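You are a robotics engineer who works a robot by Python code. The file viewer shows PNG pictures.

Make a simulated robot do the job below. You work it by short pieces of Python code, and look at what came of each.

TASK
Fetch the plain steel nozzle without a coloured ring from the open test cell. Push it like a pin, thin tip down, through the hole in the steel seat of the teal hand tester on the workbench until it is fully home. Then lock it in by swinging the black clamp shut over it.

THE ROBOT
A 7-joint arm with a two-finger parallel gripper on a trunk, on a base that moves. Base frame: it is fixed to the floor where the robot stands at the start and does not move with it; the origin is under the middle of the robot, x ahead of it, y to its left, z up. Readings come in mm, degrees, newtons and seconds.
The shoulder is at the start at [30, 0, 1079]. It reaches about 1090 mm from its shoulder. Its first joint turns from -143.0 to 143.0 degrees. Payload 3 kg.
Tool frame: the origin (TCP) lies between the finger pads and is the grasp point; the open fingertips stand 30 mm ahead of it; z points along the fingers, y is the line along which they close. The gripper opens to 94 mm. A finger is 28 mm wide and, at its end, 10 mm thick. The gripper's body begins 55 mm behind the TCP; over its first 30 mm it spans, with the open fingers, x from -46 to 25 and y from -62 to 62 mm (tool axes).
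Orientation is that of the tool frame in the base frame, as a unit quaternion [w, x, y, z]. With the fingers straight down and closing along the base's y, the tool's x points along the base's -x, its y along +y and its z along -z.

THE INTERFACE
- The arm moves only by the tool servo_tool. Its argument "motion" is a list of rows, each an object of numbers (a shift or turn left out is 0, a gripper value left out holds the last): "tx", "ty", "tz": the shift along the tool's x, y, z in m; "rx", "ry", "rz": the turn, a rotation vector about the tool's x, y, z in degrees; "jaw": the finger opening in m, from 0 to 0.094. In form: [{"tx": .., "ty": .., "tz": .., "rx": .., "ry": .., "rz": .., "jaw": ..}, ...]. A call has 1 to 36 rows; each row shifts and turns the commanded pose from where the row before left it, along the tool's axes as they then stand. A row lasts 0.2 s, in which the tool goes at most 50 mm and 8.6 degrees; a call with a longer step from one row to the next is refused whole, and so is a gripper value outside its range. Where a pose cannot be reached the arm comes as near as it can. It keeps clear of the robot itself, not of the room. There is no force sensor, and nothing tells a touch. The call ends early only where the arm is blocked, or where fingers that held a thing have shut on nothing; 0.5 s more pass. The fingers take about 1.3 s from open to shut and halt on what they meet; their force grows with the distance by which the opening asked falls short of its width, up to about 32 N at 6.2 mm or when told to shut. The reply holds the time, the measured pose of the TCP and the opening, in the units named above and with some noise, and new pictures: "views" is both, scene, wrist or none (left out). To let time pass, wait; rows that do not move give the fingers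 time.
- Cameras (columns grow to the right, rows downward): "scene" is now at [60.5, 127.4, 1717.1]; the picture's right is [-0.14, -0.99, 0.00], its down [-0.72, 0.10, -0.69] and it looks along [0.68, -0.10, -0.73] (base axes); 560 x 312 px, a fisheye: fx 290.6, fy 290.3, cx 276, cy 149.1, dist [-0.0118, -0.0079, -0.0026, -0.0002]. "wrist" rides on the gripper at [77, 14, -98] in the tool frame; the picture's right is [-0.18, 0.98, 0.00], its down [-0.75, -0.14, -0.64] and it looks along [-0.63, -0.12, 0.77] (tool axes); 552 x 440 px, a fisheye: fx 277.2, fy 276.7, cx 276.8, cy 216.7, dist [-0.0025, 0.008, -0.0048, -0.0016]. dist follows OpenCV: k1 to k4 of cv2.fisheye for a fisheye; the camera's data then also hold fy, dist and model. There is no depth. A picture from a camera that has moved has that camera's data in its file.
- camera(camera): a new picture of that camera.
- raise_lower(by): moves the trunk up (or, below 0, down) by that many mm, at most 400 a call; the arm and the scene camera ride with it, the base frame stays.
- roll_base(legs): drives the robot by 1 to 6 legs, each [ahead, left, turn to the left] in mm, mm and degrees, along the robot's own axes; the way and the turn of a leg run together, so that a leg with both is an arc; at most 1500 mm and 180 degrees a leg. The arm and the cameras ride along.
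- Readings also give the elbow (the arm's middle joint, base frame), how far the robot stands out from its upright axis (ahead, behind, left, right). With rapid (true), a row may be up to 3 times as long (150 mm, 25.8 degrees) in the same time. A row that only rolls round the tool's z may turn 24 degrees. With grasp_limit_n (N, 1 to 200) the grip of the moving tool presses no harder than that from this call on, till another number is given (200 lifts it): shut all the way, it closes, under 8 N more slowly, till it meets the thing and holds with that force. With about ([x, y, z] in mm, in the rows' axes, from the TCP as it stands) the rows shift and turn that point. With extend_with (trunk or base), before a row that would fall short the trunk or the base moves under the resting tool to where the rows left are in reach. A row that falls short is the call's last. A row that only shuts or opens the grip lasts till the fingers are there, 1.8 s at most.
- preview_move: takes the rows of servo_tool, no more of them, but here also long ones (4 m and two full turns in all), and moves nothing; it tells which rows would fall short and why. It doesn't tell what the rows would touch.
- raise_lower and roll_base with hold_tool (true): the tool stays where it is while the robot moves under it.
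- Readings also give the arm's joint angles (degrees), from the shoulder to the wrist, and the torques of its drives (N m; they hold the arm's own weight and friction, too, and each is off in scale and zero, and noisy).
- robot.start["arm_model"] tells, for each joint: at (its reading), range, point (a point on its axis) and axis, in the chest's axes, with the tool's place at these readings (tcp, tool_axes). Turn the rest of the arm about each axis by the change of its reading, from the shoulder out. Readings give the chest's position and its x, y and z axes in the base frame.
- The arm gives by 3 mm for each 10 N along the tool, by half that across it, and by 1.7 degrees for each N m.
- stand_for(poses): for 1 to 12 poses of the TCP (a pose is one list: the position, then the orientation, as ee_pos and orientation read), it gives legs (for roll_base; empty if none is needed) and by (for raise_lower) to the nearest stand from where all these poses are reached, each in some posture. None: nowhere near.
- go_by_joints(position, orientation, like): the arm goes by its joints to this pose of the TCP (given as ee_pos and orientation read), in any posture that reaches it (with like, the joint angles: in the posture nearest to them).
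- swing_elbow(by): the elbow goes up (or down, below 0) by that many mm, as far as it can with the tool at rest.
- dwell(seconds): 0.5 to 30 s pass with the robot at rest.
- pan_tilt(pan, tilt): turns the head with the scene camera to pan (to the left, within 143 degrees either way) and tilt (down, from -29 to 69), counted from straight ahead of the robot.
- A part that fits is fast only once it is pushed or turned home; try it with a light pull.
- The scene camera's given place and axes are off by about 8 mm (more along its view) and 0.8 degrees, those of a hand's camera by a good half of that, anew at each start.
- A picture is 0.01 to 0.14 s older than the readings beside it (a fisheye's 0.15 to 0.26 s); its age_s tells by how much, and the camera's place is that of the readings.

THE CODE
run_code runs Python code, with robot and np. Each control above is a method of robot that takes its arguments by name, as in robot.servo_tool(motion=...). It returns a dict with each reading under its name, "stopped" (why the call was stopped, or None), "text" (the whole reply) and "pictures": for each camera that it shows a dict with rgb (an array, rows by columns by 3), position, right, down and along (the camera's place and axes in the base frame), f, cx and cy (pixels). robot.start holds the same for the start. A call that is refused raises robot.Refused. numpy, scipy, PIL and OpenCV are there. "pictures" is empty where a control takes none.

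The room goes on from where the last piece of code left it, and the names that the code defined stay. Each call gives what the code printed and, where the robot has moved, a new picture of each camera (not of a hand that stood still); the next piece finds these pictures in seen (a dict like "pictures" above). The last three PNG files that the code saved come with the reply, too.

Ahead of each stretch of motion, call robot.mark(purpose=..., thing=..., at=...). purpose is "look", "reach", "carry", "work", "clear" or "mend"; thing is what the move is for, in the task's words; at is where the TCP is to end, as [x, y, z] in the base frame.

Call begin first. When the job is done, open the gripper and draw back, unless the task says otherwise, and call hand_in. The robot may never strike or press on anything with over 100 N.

Request:
begin()

```text
The code runs in /workdir/runs/start0.
time_s: 0.0
ee_pos: [557.8, -107.2, 1154.1]
orientation: [-0.001, 0.0, 1.0, 0.0]
opening: 94.0
joint angles: [10.6, 11.5, 0.9, 19.9, -1.6, 22.0, -11.0]
joint torques: [0.51, -14.32, 0.76, -3.3, -0.01, 0.15, -0.09]
elbow: [366.9, -68.4, 1515.0]
trunk travel left (down, up): [-171.0, 219.0]
robot x, y, heading: [0.8, -1.5, 0.1]
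stands out: [618.0, 265.0, 235.0, 235.0]
chest position: [3.3, 0.1, 1163.1]
chest axes: [[1.0, 0.0, -0.0024], [0.0, 1.0, 0.0001], [0.0024, -0.0001, 1.0]]
head pan, tilt: [-8.2, 46.5]
at 0 s; pictures: scene, wrist
```

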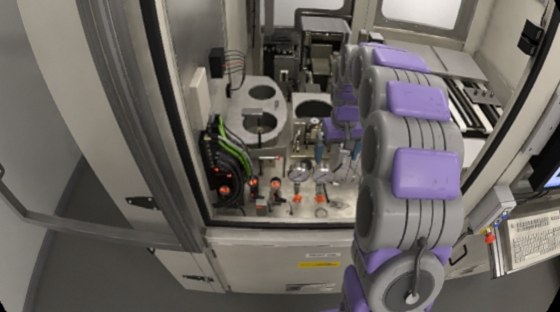

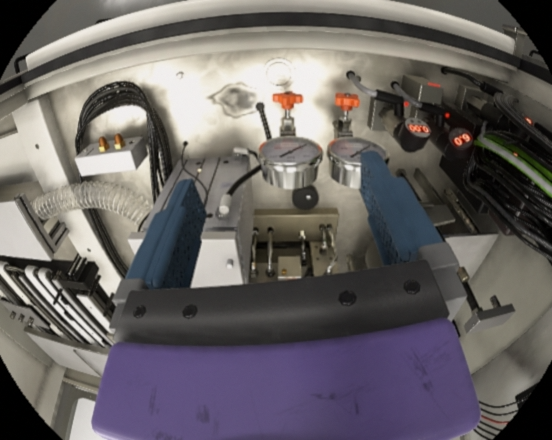

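```python
from PIL import Image
import cv2
s=robot.start
print({k:v for k,v in s.items() if k not in('pictures',)})
for k,p in s['pictures'].items():
    print(k,{a:b for a,b in p.items() if a!='rgb'})
def save(p,name,sc=3,box=None):
    im=Image.fromarray(np.asarray(p['rgb']).astype(np.uint8))
    if box: im=im.crop(box)
    im=im.resize((int(im.width*sc),int(im.height*sc)),Image.BICUBIC); im.save(name)
save(s['pictures']['scene'],'s.png',3)
save(s['pictures']['wrist'],'w.png',3)
```

```text
{'stopped': None, 'text': 'time_s: 0.0\nee_pos: [557.8, -107.2, 1154.1]\norientation: [-0.001, 0.0, 1.0, 0.0]\nopening: 94.0\njoint angles: [10.6, 11.5, 0.9, 19.9, -1.6, 22.0, -11.0]\njoint torques: [0.51, -14.32, 0.76, -3.3, -0.01, 0.15, -0.09]\nelbow: [366.9, -68.4, 1515.0]\ntrunk travel left (down, up): [-171.0, 219.0]\nrobot x, y, heading: [0.8, -1.5, 0.1]\nstands out: [618.0, 265.0, 235.0, 235.0]\nchest position: [3.3, 0.1, 1163.1]\nchest axes: [[1.0, 0.0, -0.0024], [0.0, 1.0, 0.0001], [0.0024, -0.0001, 1.0]]\nhead pan, tilt: [-8.2, 46.5]', 'time_s': 0.0, 'ee_pos': [557.8, -107.2, 1154.1], 'orientation': [-0.001, 0.0, 1.0, 0.0], 'opening': 94.0, 'joint angles': [10.6, 11.5, 0.9, 19.9, -1.6, 22.0, -11.0], 'joint torques': [0.51, -14.32, 0.76, -3.3, -0.01, 0.15, -0.09], 'elbow': [366.9, -68.4, 1515.0], 'trunk travel left (down, up)': [-171.0, 219.0], 'robot x, y, heading': [0.8, -1.5, 0.1], 'stands out': [618.0, 265.0, 235.0, 235.0], 'chest position': [3.3, 0.1, 1163.1], 'chest axes': [[1.0, 0.0, -0.0024], [0.0, 1.0, 0.0001], [0.0024, -0.0001, 1.0]], 'head pan, tilt': [-8.2, 46.5], 'arm_model': {'at': [10.64, 11.5, 0.87, 19.87, -1.56, 21.98, -11.0], 'range': [[-141.0, 141.0], [-24.0, 37.0], [-36.0, 36.0], [-17.0, 37.0], [-164.0, 164.0], [-39.0, 39.0], [-172.0, 172.0]], 'point':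 [[27.4, 0.1, -84.1], [66.4, -7.3, 130.6], [141.8, -22.6, 243.2], [364.0, -71.1, 353.2], [425.2, -83.0, 325.6], [551.8, -107.6, 189.0], [552.1, -107.6, 129.0]], 'axis': [[0.0024, -0.0001, -1.0], [0.5541, 2.9484, 0.001], [1.6228, -0.3046, -1.1286], [0.8061, 3.9166, 0.1021], [0.8979, -0.1743, -0.4043], [0.5723, 2.9449, 0.0018], [0.0039, -0.0002, -1.0]], 'slides': [False, False, False, False, False, False, False], 'tcp': [552.6, -107.6, -6.0], 'tool_axes': [[-1.0, 0.0, -0.0039], [0.0, 1.0, -0.0002], [0.0039, -0.0002, -1.0]]}}
scene {'position': array([  60.5,  127.4, 1717.1]), 'right': array([-1.423e-01, -9.898e-01,  2.000e-04]), 'down': array([-0.7198,  0.1033, -0.6864]), 'along': array([ 0.6794, -0.0979, -0.7272]), 'f': 290.6, 'cx': 276.0, 'cy': 149.1, 'fy': 290.3, 'dist': array([-0.0118, -0.0079, -0.0026, -0.0002]), 'model': 'fisheye', 'age_s': 0.201}
wrist {'position': array([ 480.8,  -93.6, 1250.8]), 'right': array([1.830e-01, 9.831e-01, 3.000e-04]), 'down': array([ 0.7537, -0.1404,  0.642 ]), 'along': array([ 0.6312, -0.1172, -0.7667]), 'f': 277.2, 'cx': 276.8, 'cy': 216.7, 'fy': 276.7, 'dist': array([-0.0025,  0.008 , -0.0048, -0.0016]), 'model': 'fisheye', 'age_s': 0.241}
at 0 s; pictures: s.png, w.png
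```

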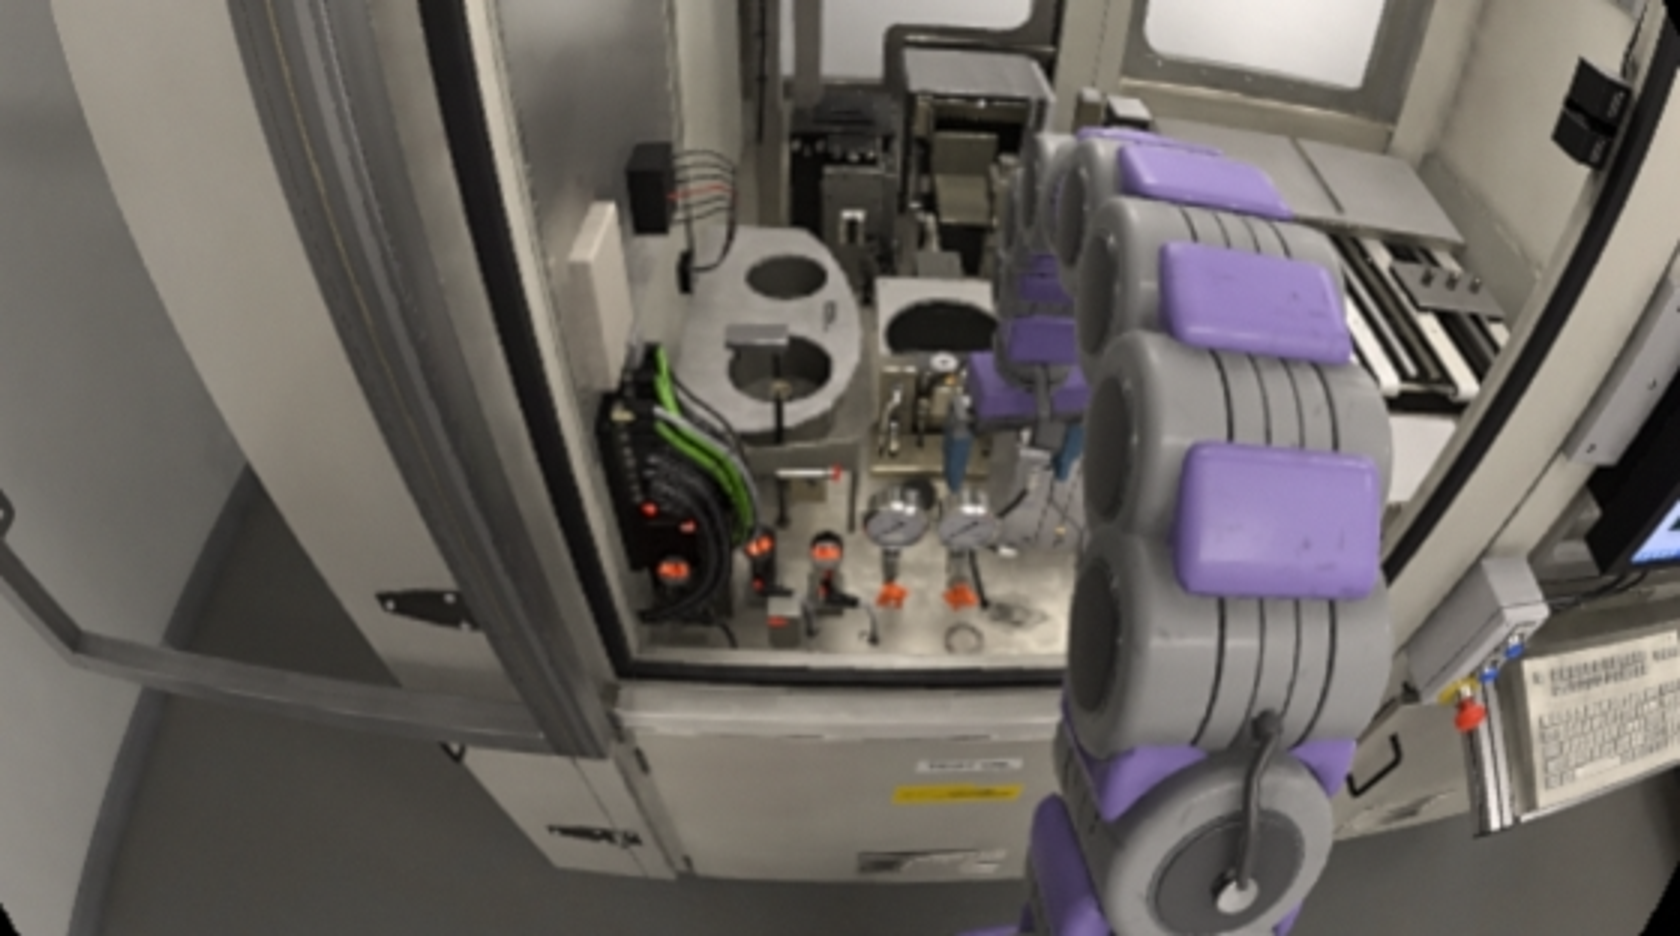

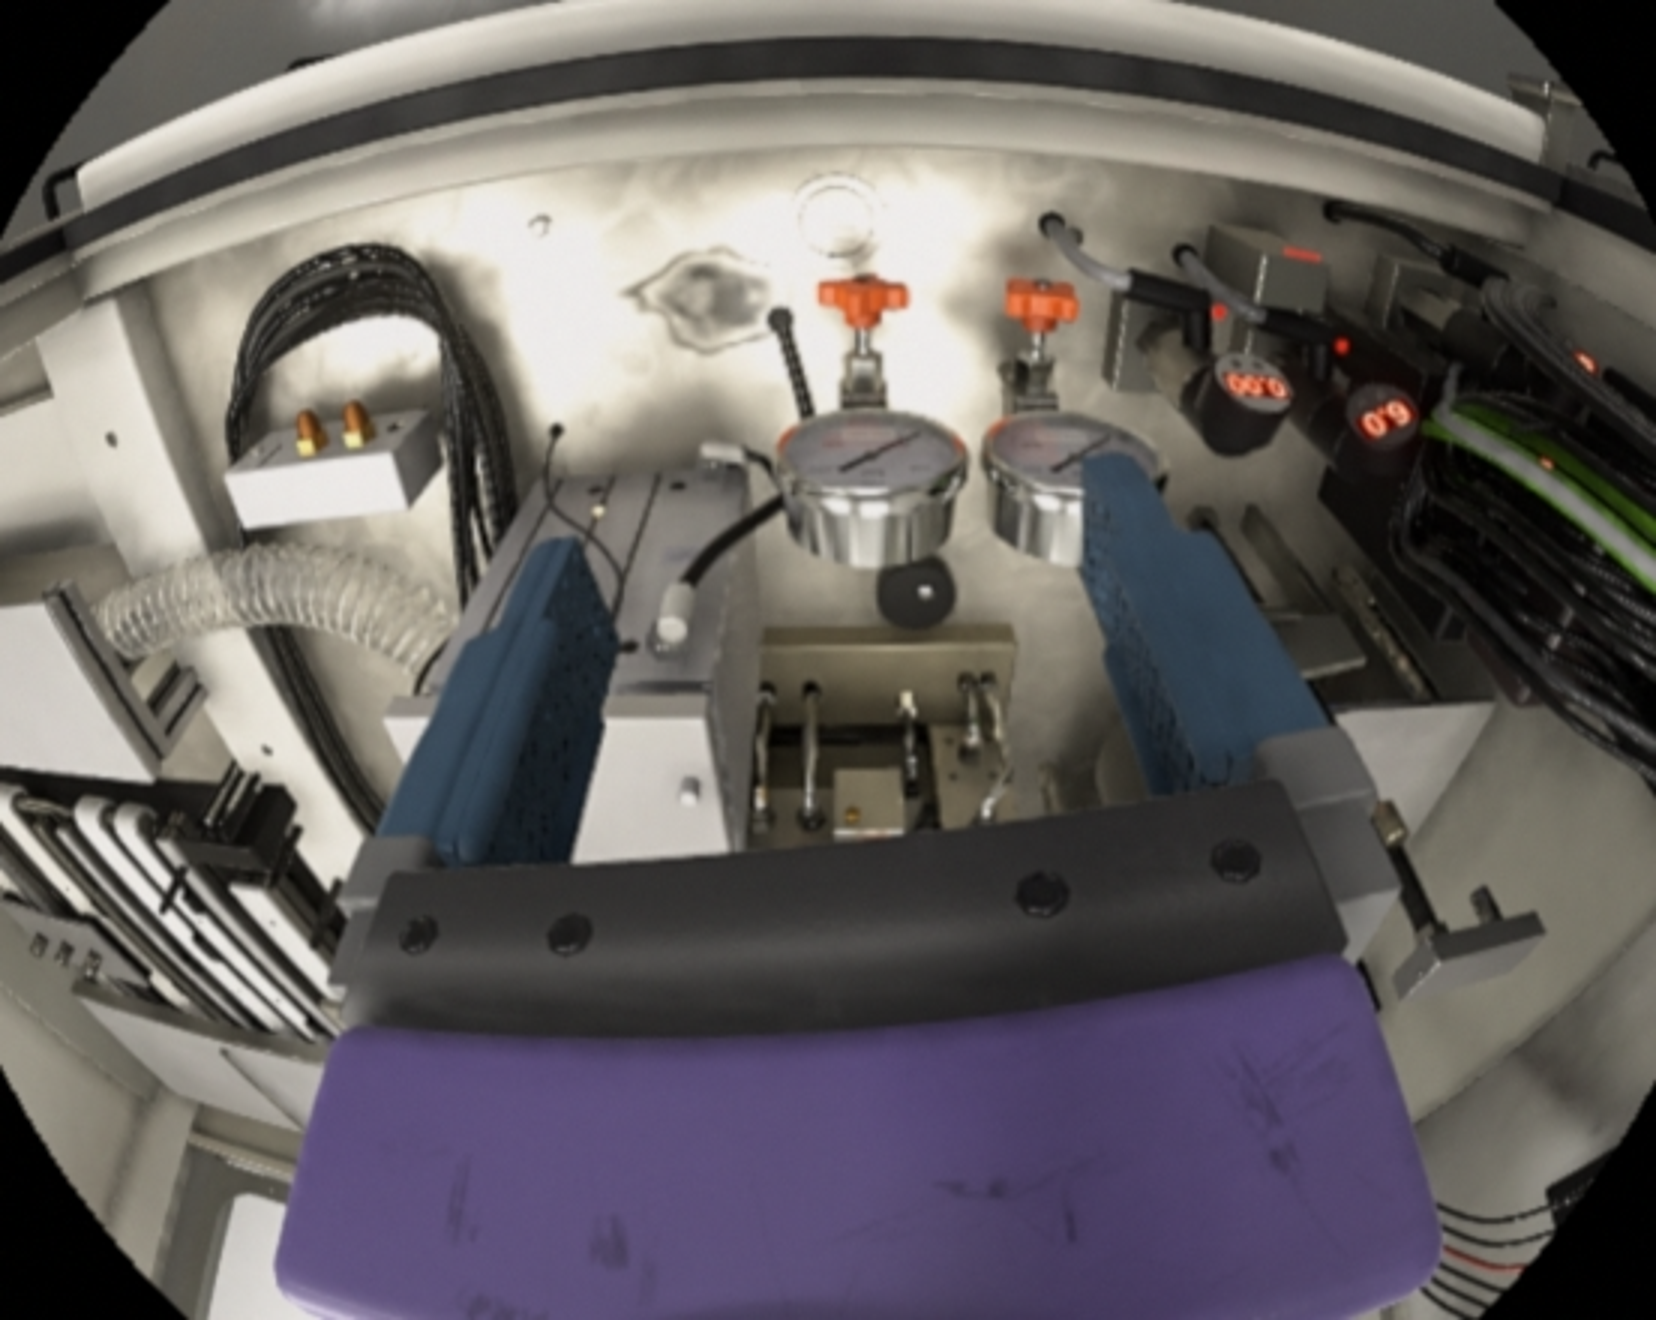

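```python
robot.mark(purpose="look",thing="nozzles in the test cell",at=s['ee_pos'])
r=robot.pan_tilt(pan=-40,tilt=35)
print(r['text'])
P1=r['pictures']['scene']
save(P1,'s.png',3)
```

```text
time_s: 1.4
ee_pos: [557.9, -107.2, 1153.7]
orientation: [-0.001, 0.0, 1.0, 0.0]
opening: 94.0
joint angles: [10.6, 11.5, 0.9, 19.9, -1.6, 22.0, -11.0]
joint torques: [0.64, -14.67, 0.82, -4.11, -0.04, 0.06, -0.09]
elbow: [366.9, -68.4, 1515.0]
trunk travel left (down, up): [-171.0, 219.0]
robot x, y, heading: [0.8, -1.5, 0.1]
stands out: [619.0, 265.0, 235.0, 235.0]
chest position: [3.3, 0.0, 1163.1]
chest axes: [[1.0, 0.0, -0.0024], [0.0, 1.0, 0.0001], [0.0024, -0.0001, 1.0]]
head pan, tilt: [-40.1, 35.0]
at 1 s; pictures: scene, wrist, s.png
```

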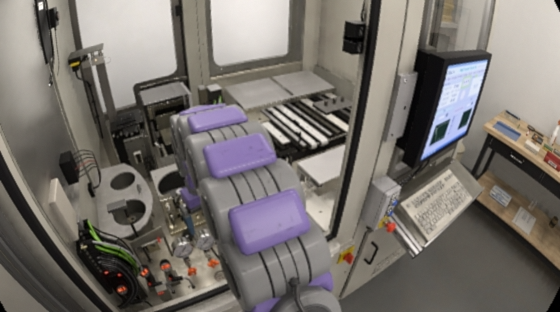

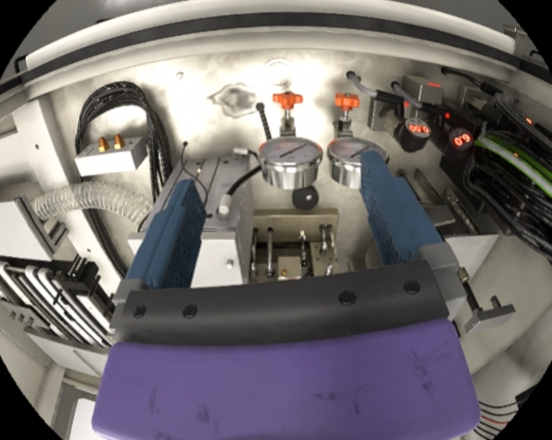

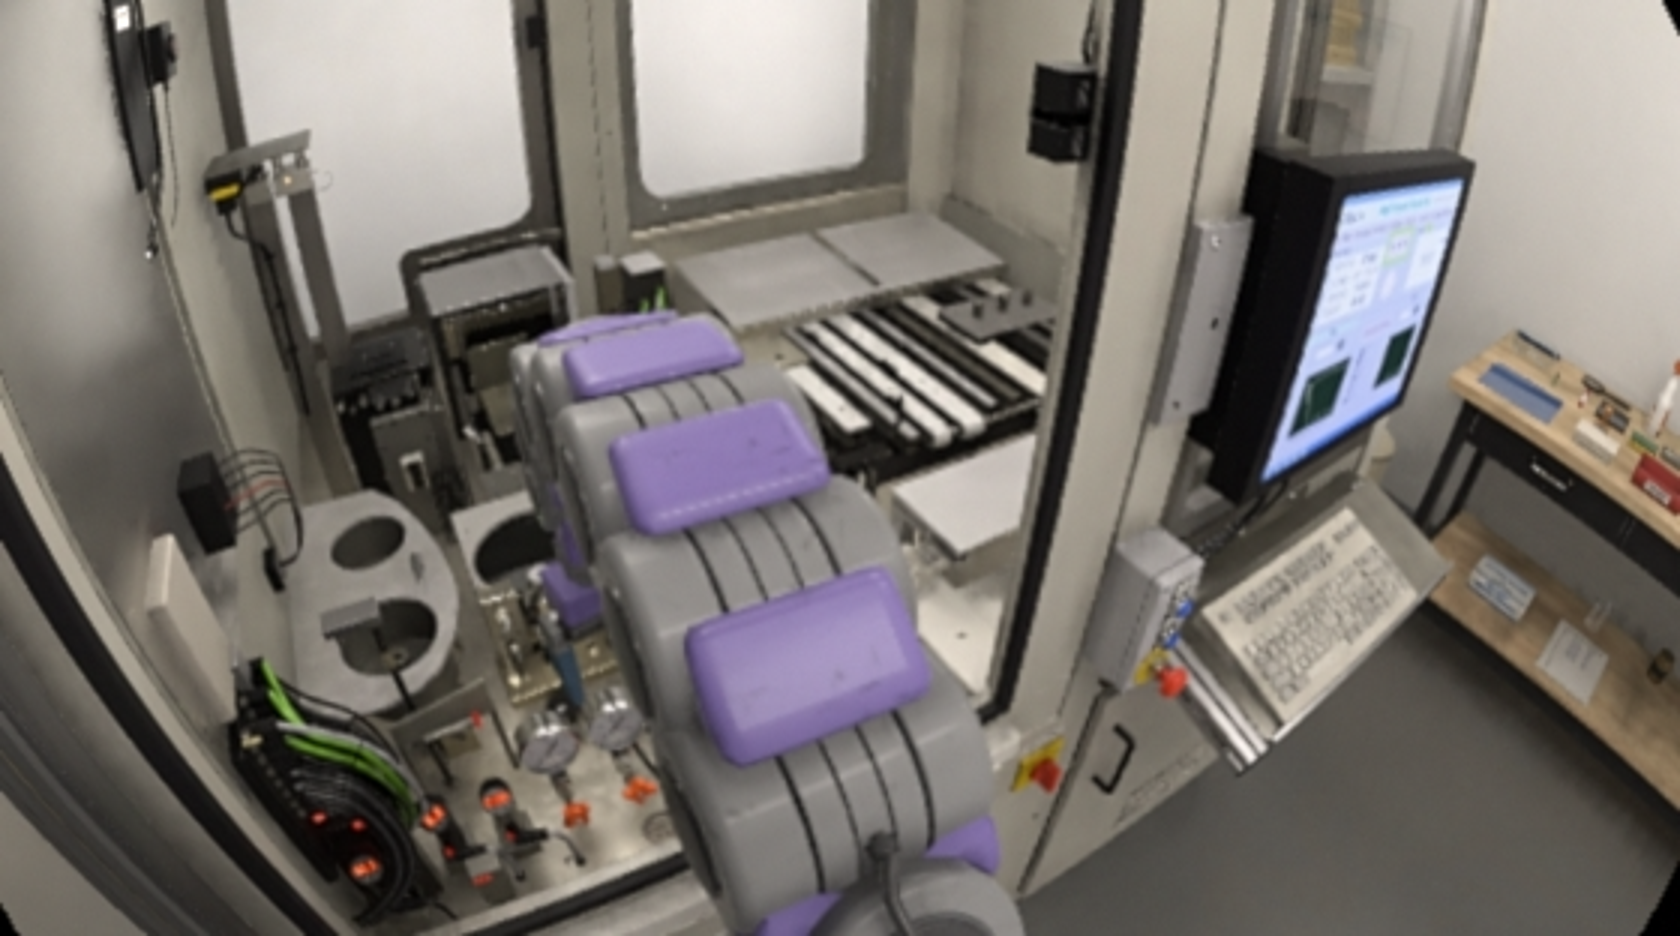

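```python
robot.mark(purpose="look",thing="teal hand tester on the workbench",at=s['ee_pos'])
r=robot.pan_tilt(pan=-100,tilt=30)
print(r['text'])
P2=r['pictures']['scene']
save(P2,'s.png',3)
print({a:b for a,b in P2.items() if a!='rgb'})
```

```text
time_s: 3.1
ee_pos: [557.7, -107.5, 1154.3]
orientation: [-0.001, 0.0, 1.0, 0.0]
opening: 94.0
joint angles: [10.7, 11.5, 0.9, 19.8, -1.6, 22.0, -11.0]
joint torques: [0.77, -14.53, 0.56, -3.97, -0.06, 0.1, -0.1]
elbow: [366.9, -68.4, 1515.0]
trunk travel left (down, up): [-171.0, 219.0]
robot x, y, heading: [0.8, -1.5, 0.1]
stands out: [618.0, 265.0, 235.0, 235.0]
chest position: [3.2, 0.0, 1163.1]
chest axes: [[1.0, 0.0, -0.0024], [0.0, 1.0, 0.0002], [0.0024, -0.0002, 1.0]]
head pan, tilt: [-100.1, 29.9]
{'position': array([ -43.3,   41.8, 1744.6]), 'right': array([-0.9846,  0.1748,  0.0023]), 'down': array([ 0.0852,  0.4915, -0.8667]), 'along': array([-0.1527, -0.8531, -0.4988]), 'f': 290.6, 'cx': 276.0, 'cy': 149.1, 'fy': 290.3, 'dist': array([-0.0118, -0.0079, -0.0026, -0.0002]), 'model': 'fisheye', 'age_s': 0.224}
at 3 s; pictures: scene, wrist, s.png
```

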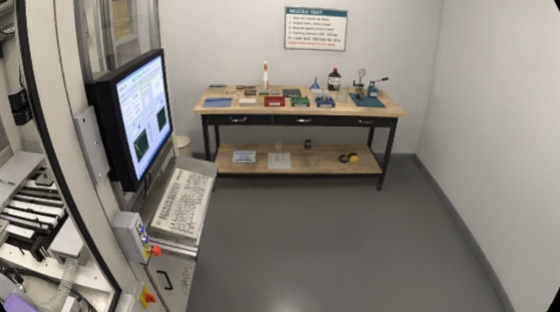

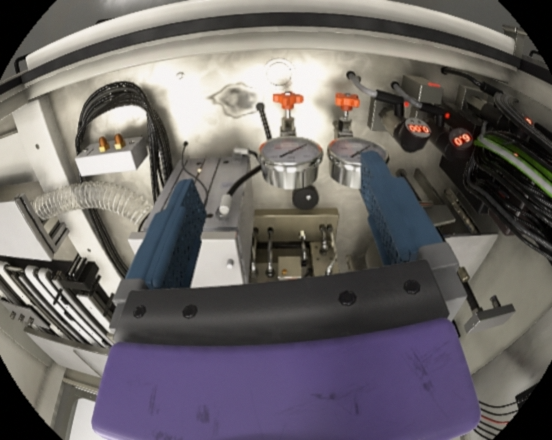

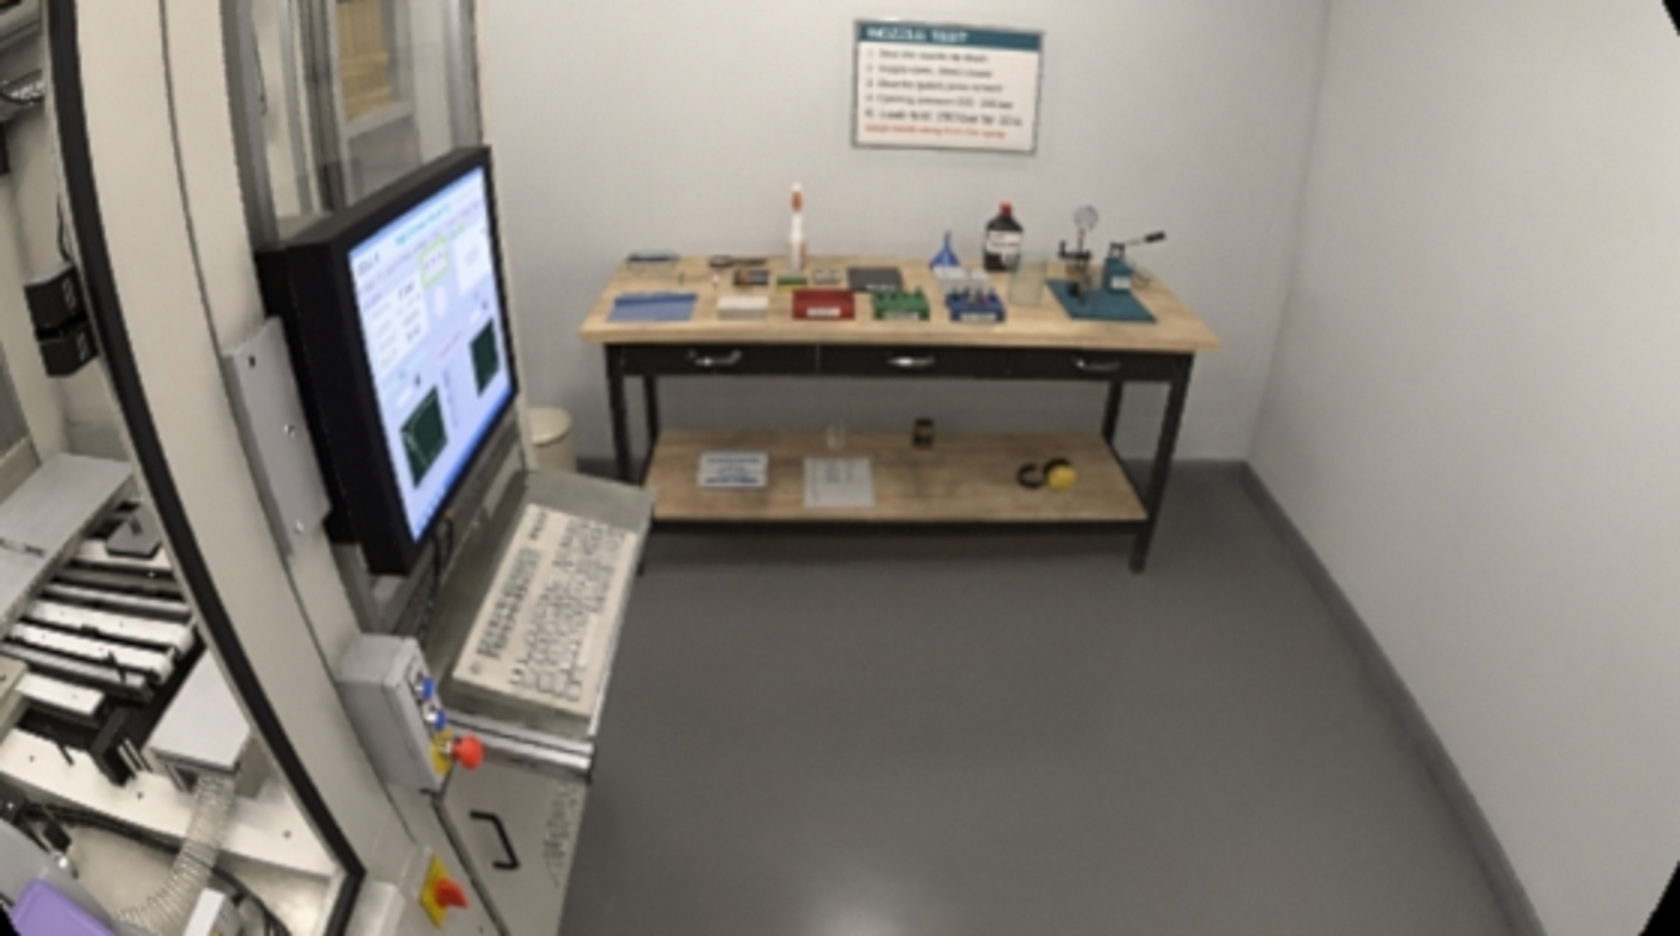

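```python
from scipy.spatial.transform import Rotation as Rot
def KD(p):
    K=np.array([[p['f'],0,p['cx']],[0,p.get('fy',p['f']),p['cy']],[0,0,1.]]); return K,np.array(p['dist'],float).reshape(4,1)
def ray(p,u,v):
    K,D=KD(p)
    x=(u-p['cx'])/K[0,0]; y=(v-p['cy'])/K[1,1]; td=np.hypot(x,y); k=D.ravel()
    th=td
    for _ in range(20):
        f=th*(1+k[0]*th**2+k[1]*th**4+k[2]*th**6+k[3]*th**8)-td
        df=1+3*k[0]*th**2+5*k[1]*th**4+7*k[2]*th**6+9*k[3]*th**8
        th-=f/df
    sx=np.sin(th)/max(td,1e-9)
    d=x*sx*np.array(p['right'])+y*sx*np.array(p['down'])+np.cos(th)*np.array(p['along'])
    return np.array(p['position'],float),d/np.linalg.norm(d)
def proj(p,X):
    K,D=KD(p);k=D.ravel()
    d=np.array(X,float)-p['position']
    x,y,z=d@p['right'],d@p['down'],d@p['along']
    r=np.hypot(x,y); th=np.arctan2(r,z)
    td=th*(1+k[0]*th**2+k[1]*th**4+k[2]*th**6+k[3]*th**8)
    return np.stack([K[0,0]*td*x/r+p['cx'],K[1,1]*td*y/r+p['cy']],-1)
def onz(p,u,v,z):
    o,d=ray(p,u,v); return o+d*(z-o[2])/d[2]
def tri(obs):
    A=np.zeros((3,3));b=np.zeros(3);rs=[]
    for p,u,v in obs:
        o,d=ray(p,u,v);M=np.eye(3)-np.outer(d,d);A+=M;b+=M@o;rs.append((o,M))
    X=np.linalg.solve(A,b)
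    return X,[round(float(np.linalg.norm(M@(X-o))),1) for o,M in rs]
def crop(p,box,sc,name=None,grid=10):
    from PIL import ImageDraw
    im=Image.fromarray(np.clip(np.asarray(p['rgb']),0,255).astype(np.uint8)).crop(box)
    im=im.resize((im.width*sc,im.height*sc),Image.BICUBIC)
    dr=ImageDraw.Draw(im)
    if grid:
        for u in range((box[0]//grid+1)*grid,box[2],grid):
            x=(u-box[0]+.5)*sc; dr.line([(x,0),(x,8)],fill=(255,255,0)); dr.text((x+2,8),str(u),fill=(255,255,0))
        for v in range((box[1]//grid+1)*grid,box[3],grid):
            y=(v-box[1]+.5)*sc; dr.line([(0,y),(8,y)],fill=(255,255,0)); dr.text((10,y-5),str(v),fill=(255,255,0))
    if name: im.save(name)
    return im
def avg(cam,n=6):
    ps=[robot.camera(camera=cam)['pictures'][cam] for _ in range(n)]
    p=dict(ps[-1]); p['rgb']=np.mean([np.asarray(q['rgb'],float) for q in ps],0)
    for k in('position','right','down','along'): p[k]=np.mean([q[k] for q in ps],0)
    return p
S0=s['pictures']['scene'];W0=avg('wrist',6)
crop(W0,(190,130,390,290),8,'a.png')
crop(S0,(270,90,390,225),10,'b.png')
crop(P1,(300,80,360,125),20,'c.png')
```

```text
at 3 s; pictures: a.png, b.png, c.png
```

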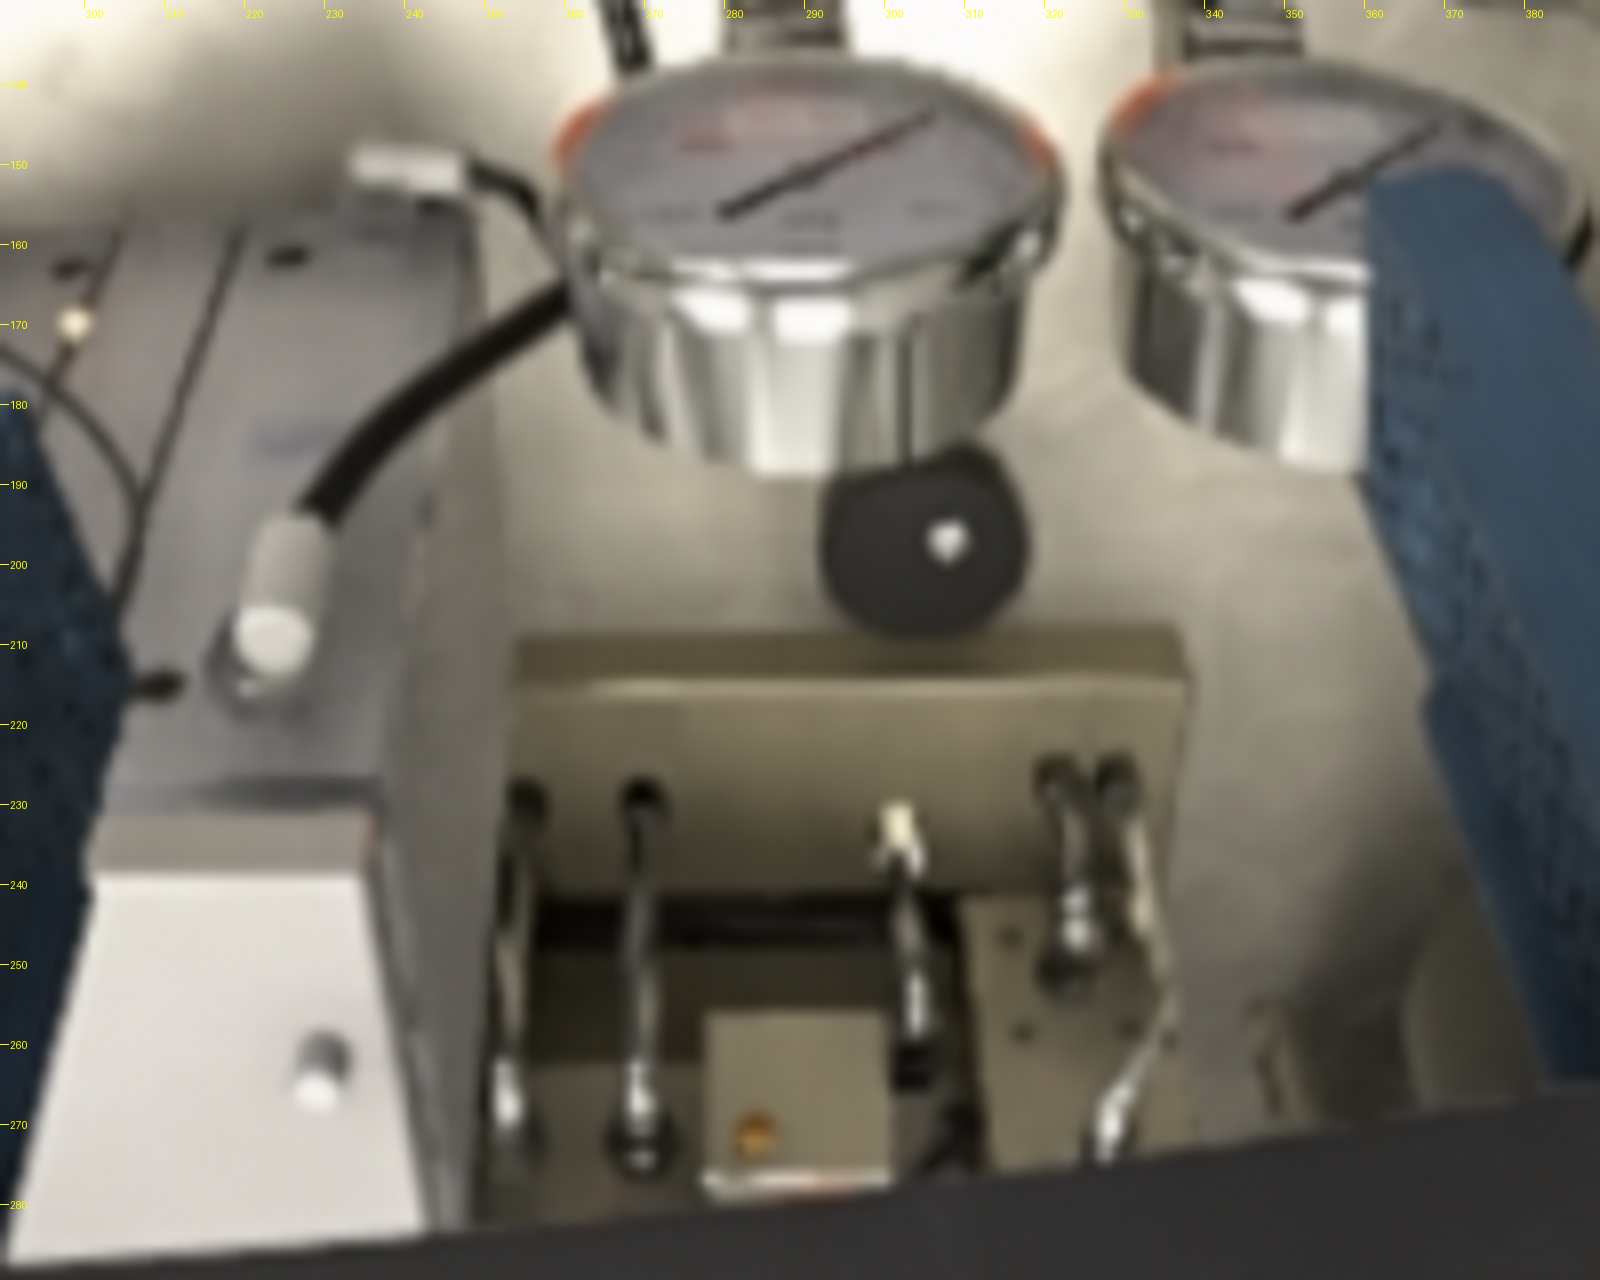

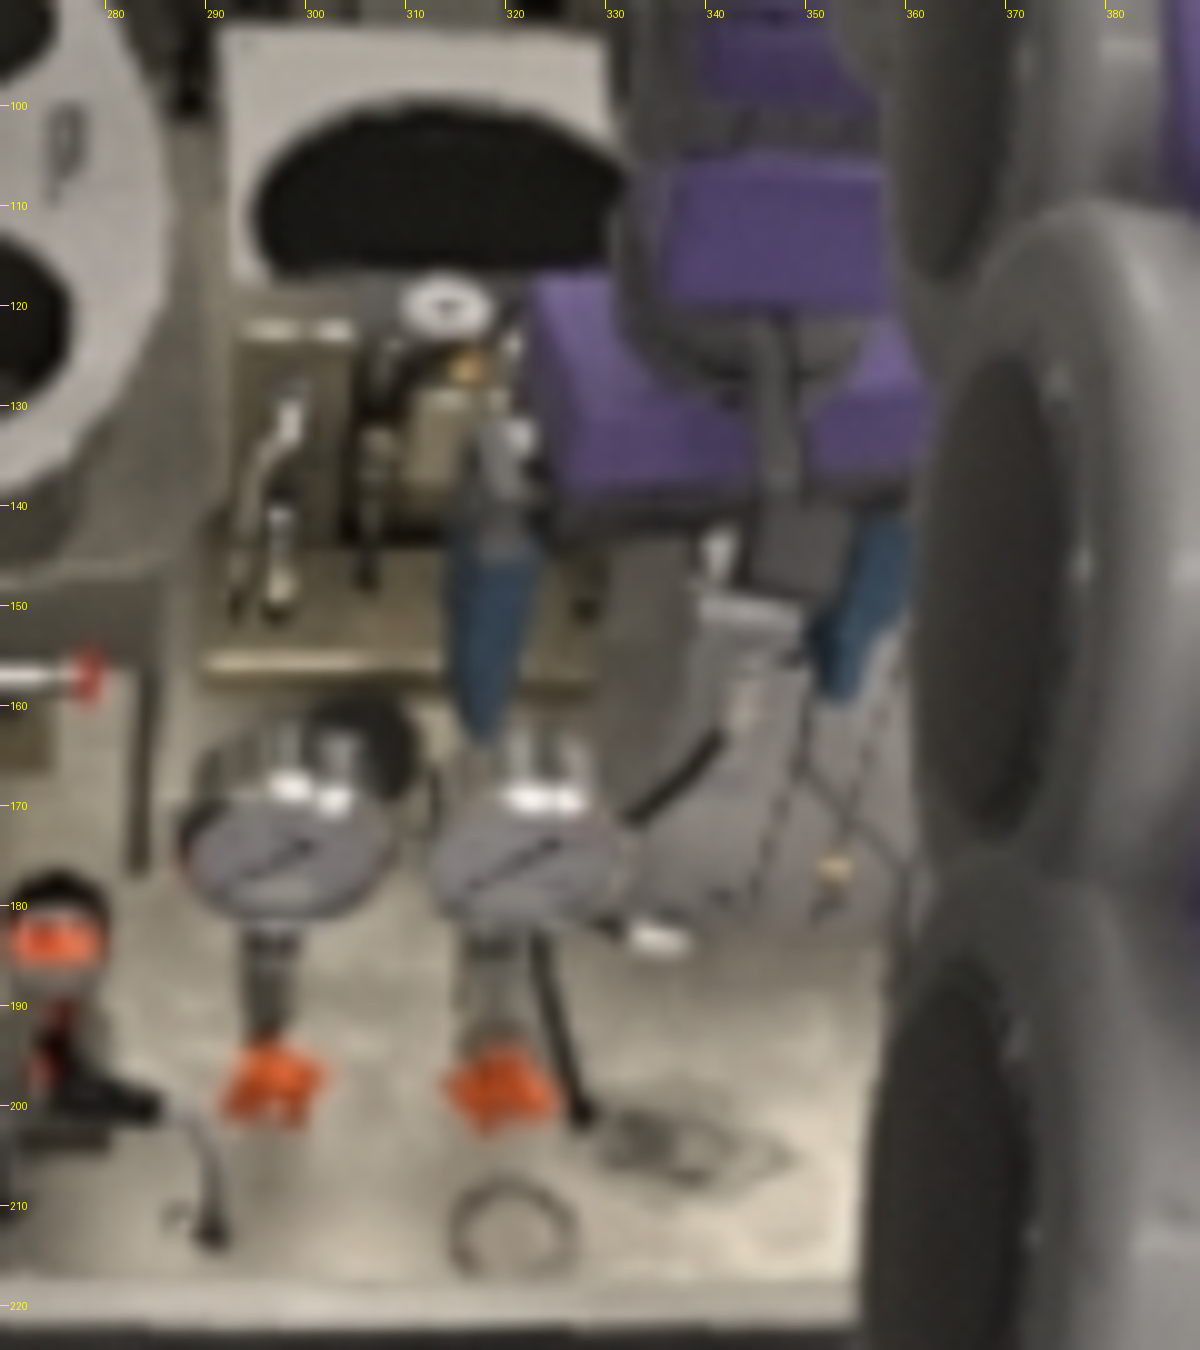

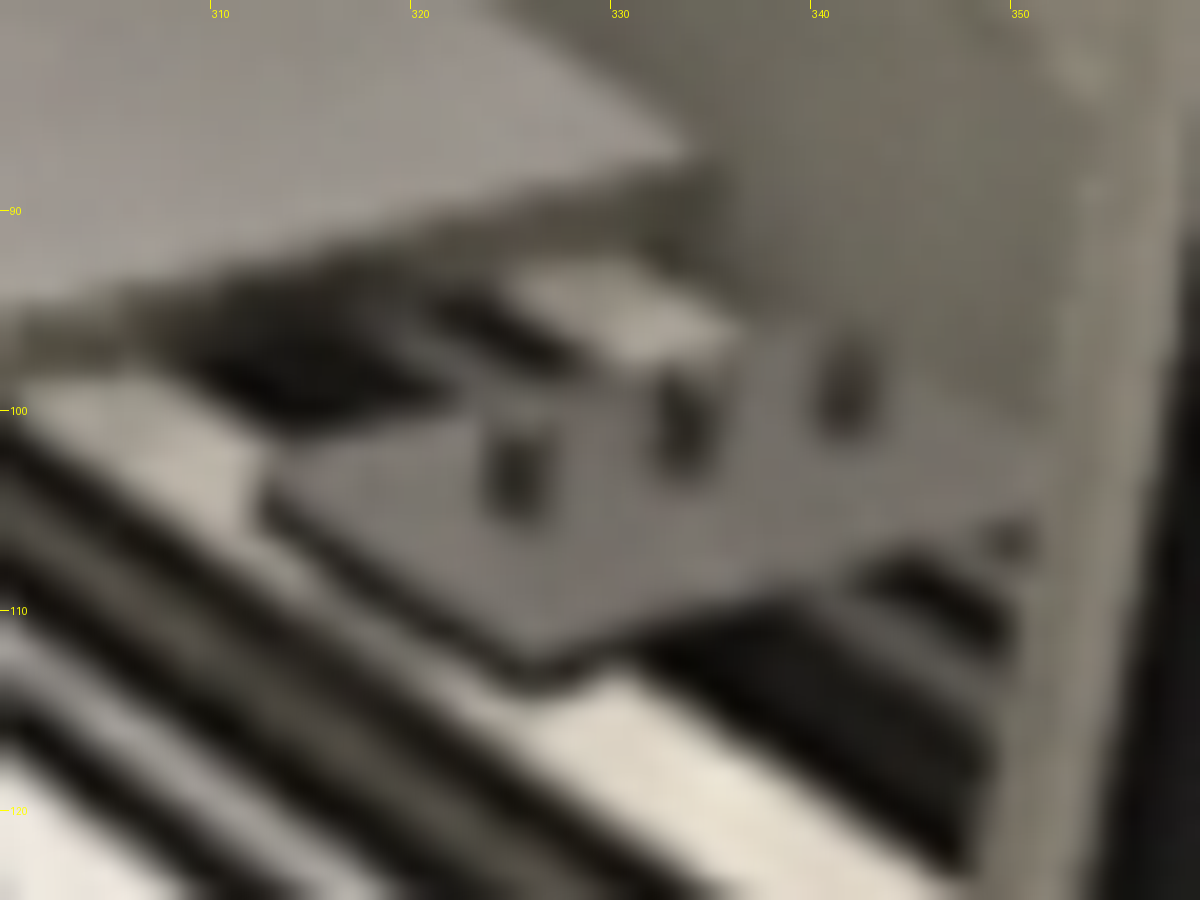

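```python
print('pin top',tri([(W0,228.8,266),(S0,341.3,143.7)]))
print('gauge1',tri([(W0,290,152),(S0,322,175.5)]))
print('valve',tri([(W0,288,99),(S0,319.5,198)]))
print('led',tri([(W0,198.7,170),(S0,353,176)]))
print('floor ring',tri([(W0,278.5,72),(S0,321,213)]))
print('far pin',tri([(W0,21,317),(P1,333.7,101),(S0,484,94)]))
print('block corner',tri([(W0,234,239),(S0,339.5,149)]))
print('orange',tri([(W0,283.7,271),(S0,316.3,126.3)]))
crop(W0,(0,110,170,350),6,'a.png')
crop(W0,(400,200,552,350),8,'b.png')
crop(S0,(200,60,310,220),8,'c.png')
```

```text
pin top (array([ 548.20416892, -118.23277179, 1190.49987119]), [4.7, 4.7])
gauge1 (array([ 620.61482959, -105.68373772,  968.886649  ]), [1.2, 1.2])
valve (array([580.7202978 , -97.59010742, 894.42104707]), [0.1, 0.1])
led (array([ 675.98245037, -259.01660813,  864.77298604]), [1.6, 1.6])
floor ring (array([ 552.5727572 , -104.07072615,  838.21888007]), [0.6, 0.6])
far pin (array([ 1050.93042086, -1244.72766155,   956.54862649]), [0.7, 9.1, 9.6])
block corner (array([ 677.23332216, -176.14217106, 1032.33741531]), [5.4, 5.4])
orange (array([ 920.99026274, -164.15279817,  900.49066228]), [7.2, 7.2])
at 3 s; pictures: a.png, b.png, c.png
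```

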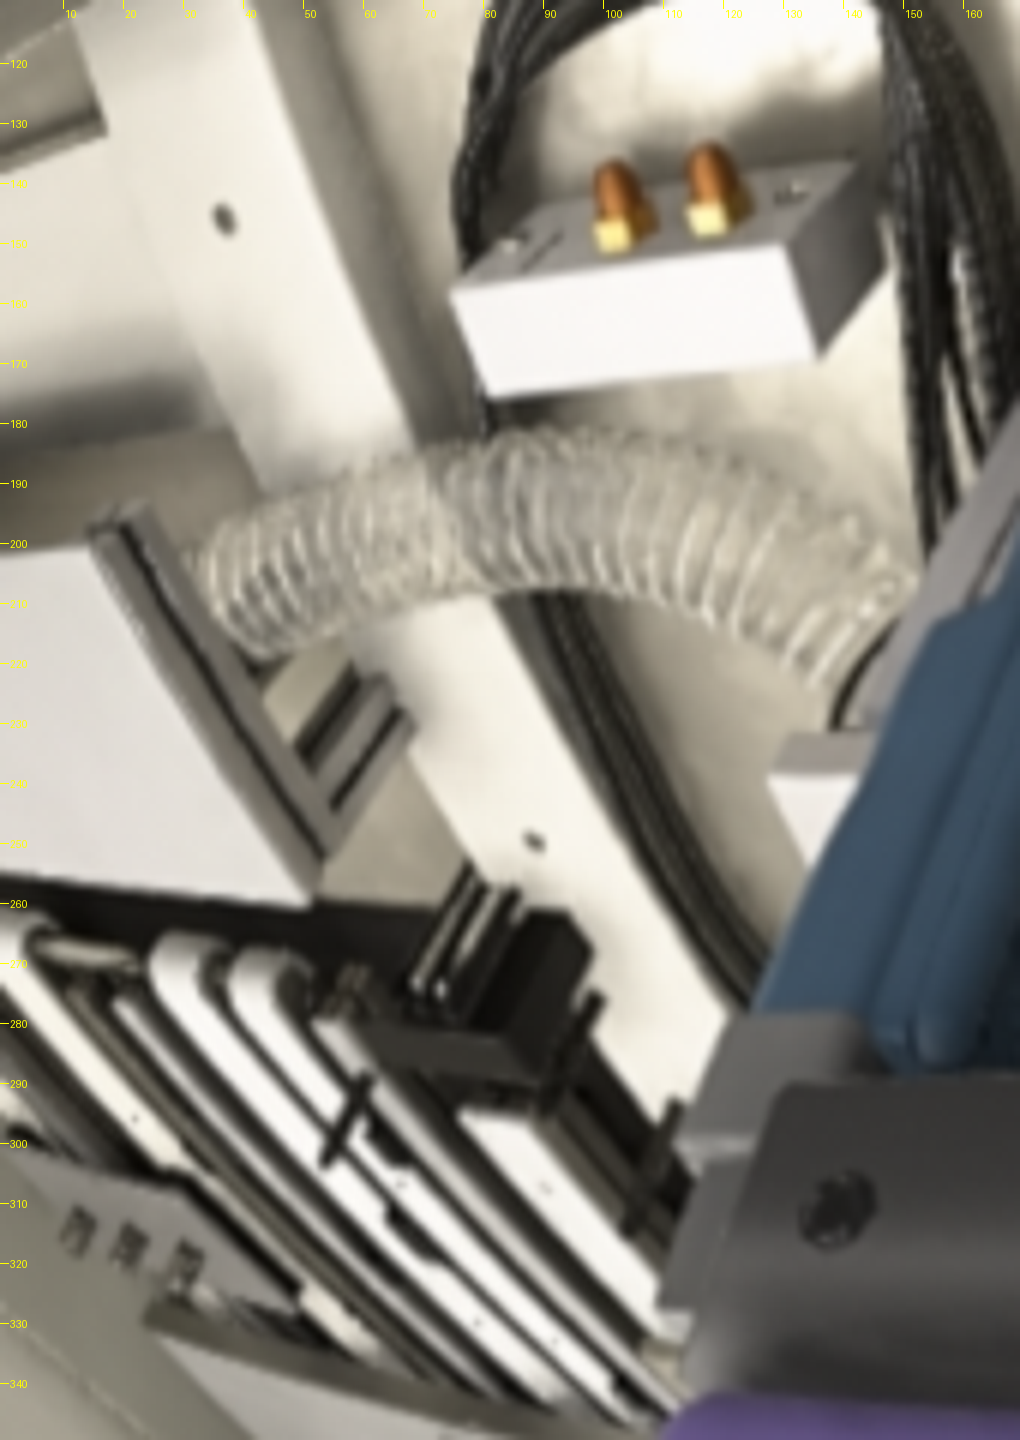

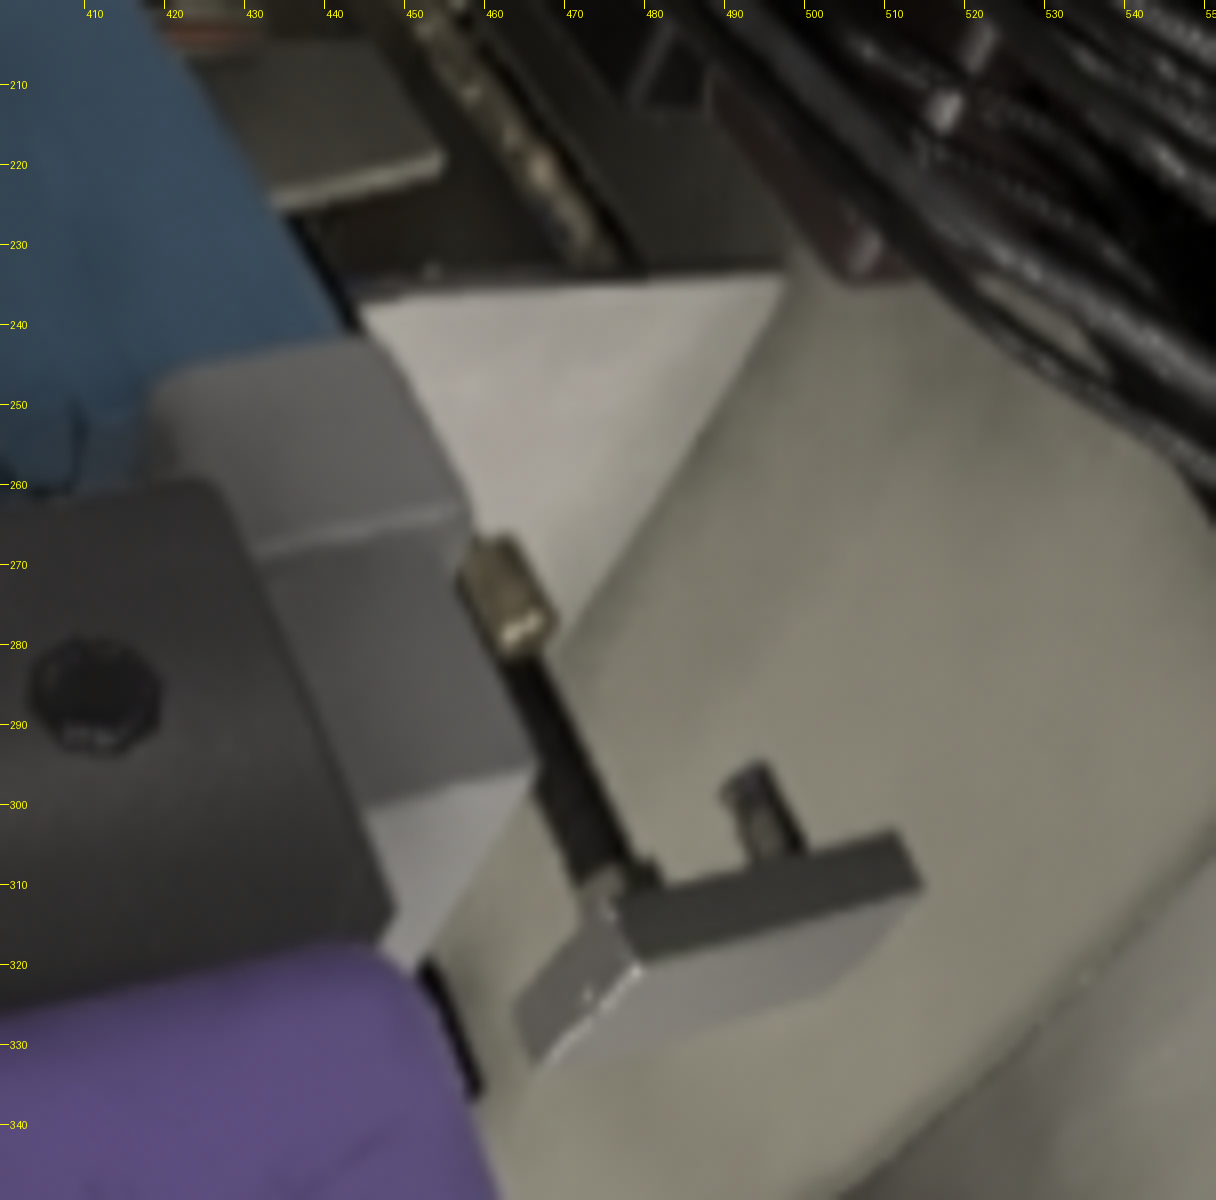

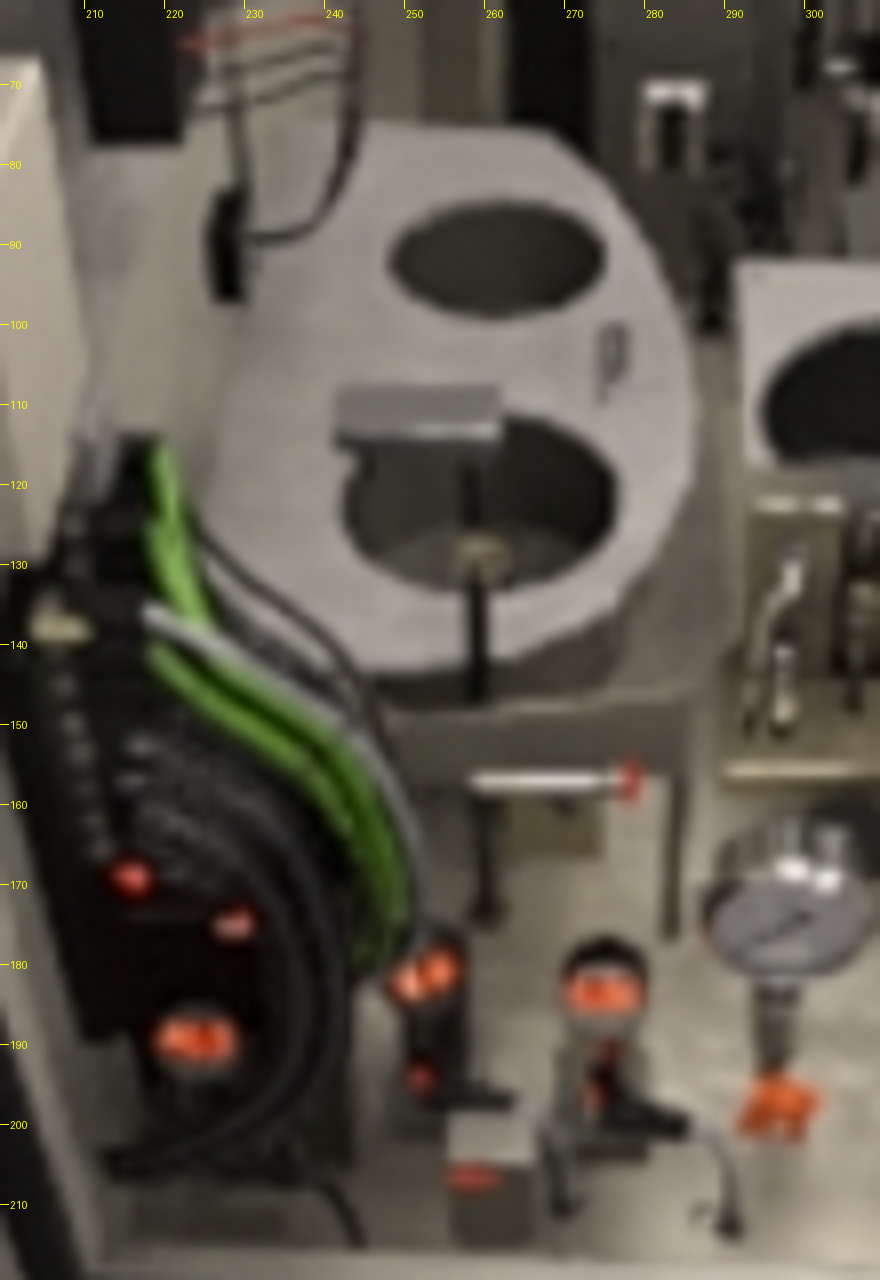

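```python
a=crop(S0,(261,89,291,119),24);b=crop(P1,(124,174,154,204),24)
im=Image.new('RGB',(1440,720));im.paste(a,(0,0));im.paste(b,(720,0));im.save('a.png')
crop(S0,(250,0,400,110),10,'b.png')
crop(P2,(330,55,410,120),16,'c.png')
print(tri([(S0,276,103),(P1,139,188)]))
```

```text
(array([988.42175309,  -5.90781677, 999.71207465]), [2.6, 2.6])
at 3 s; pictures: a.png, b.png, c.png
```

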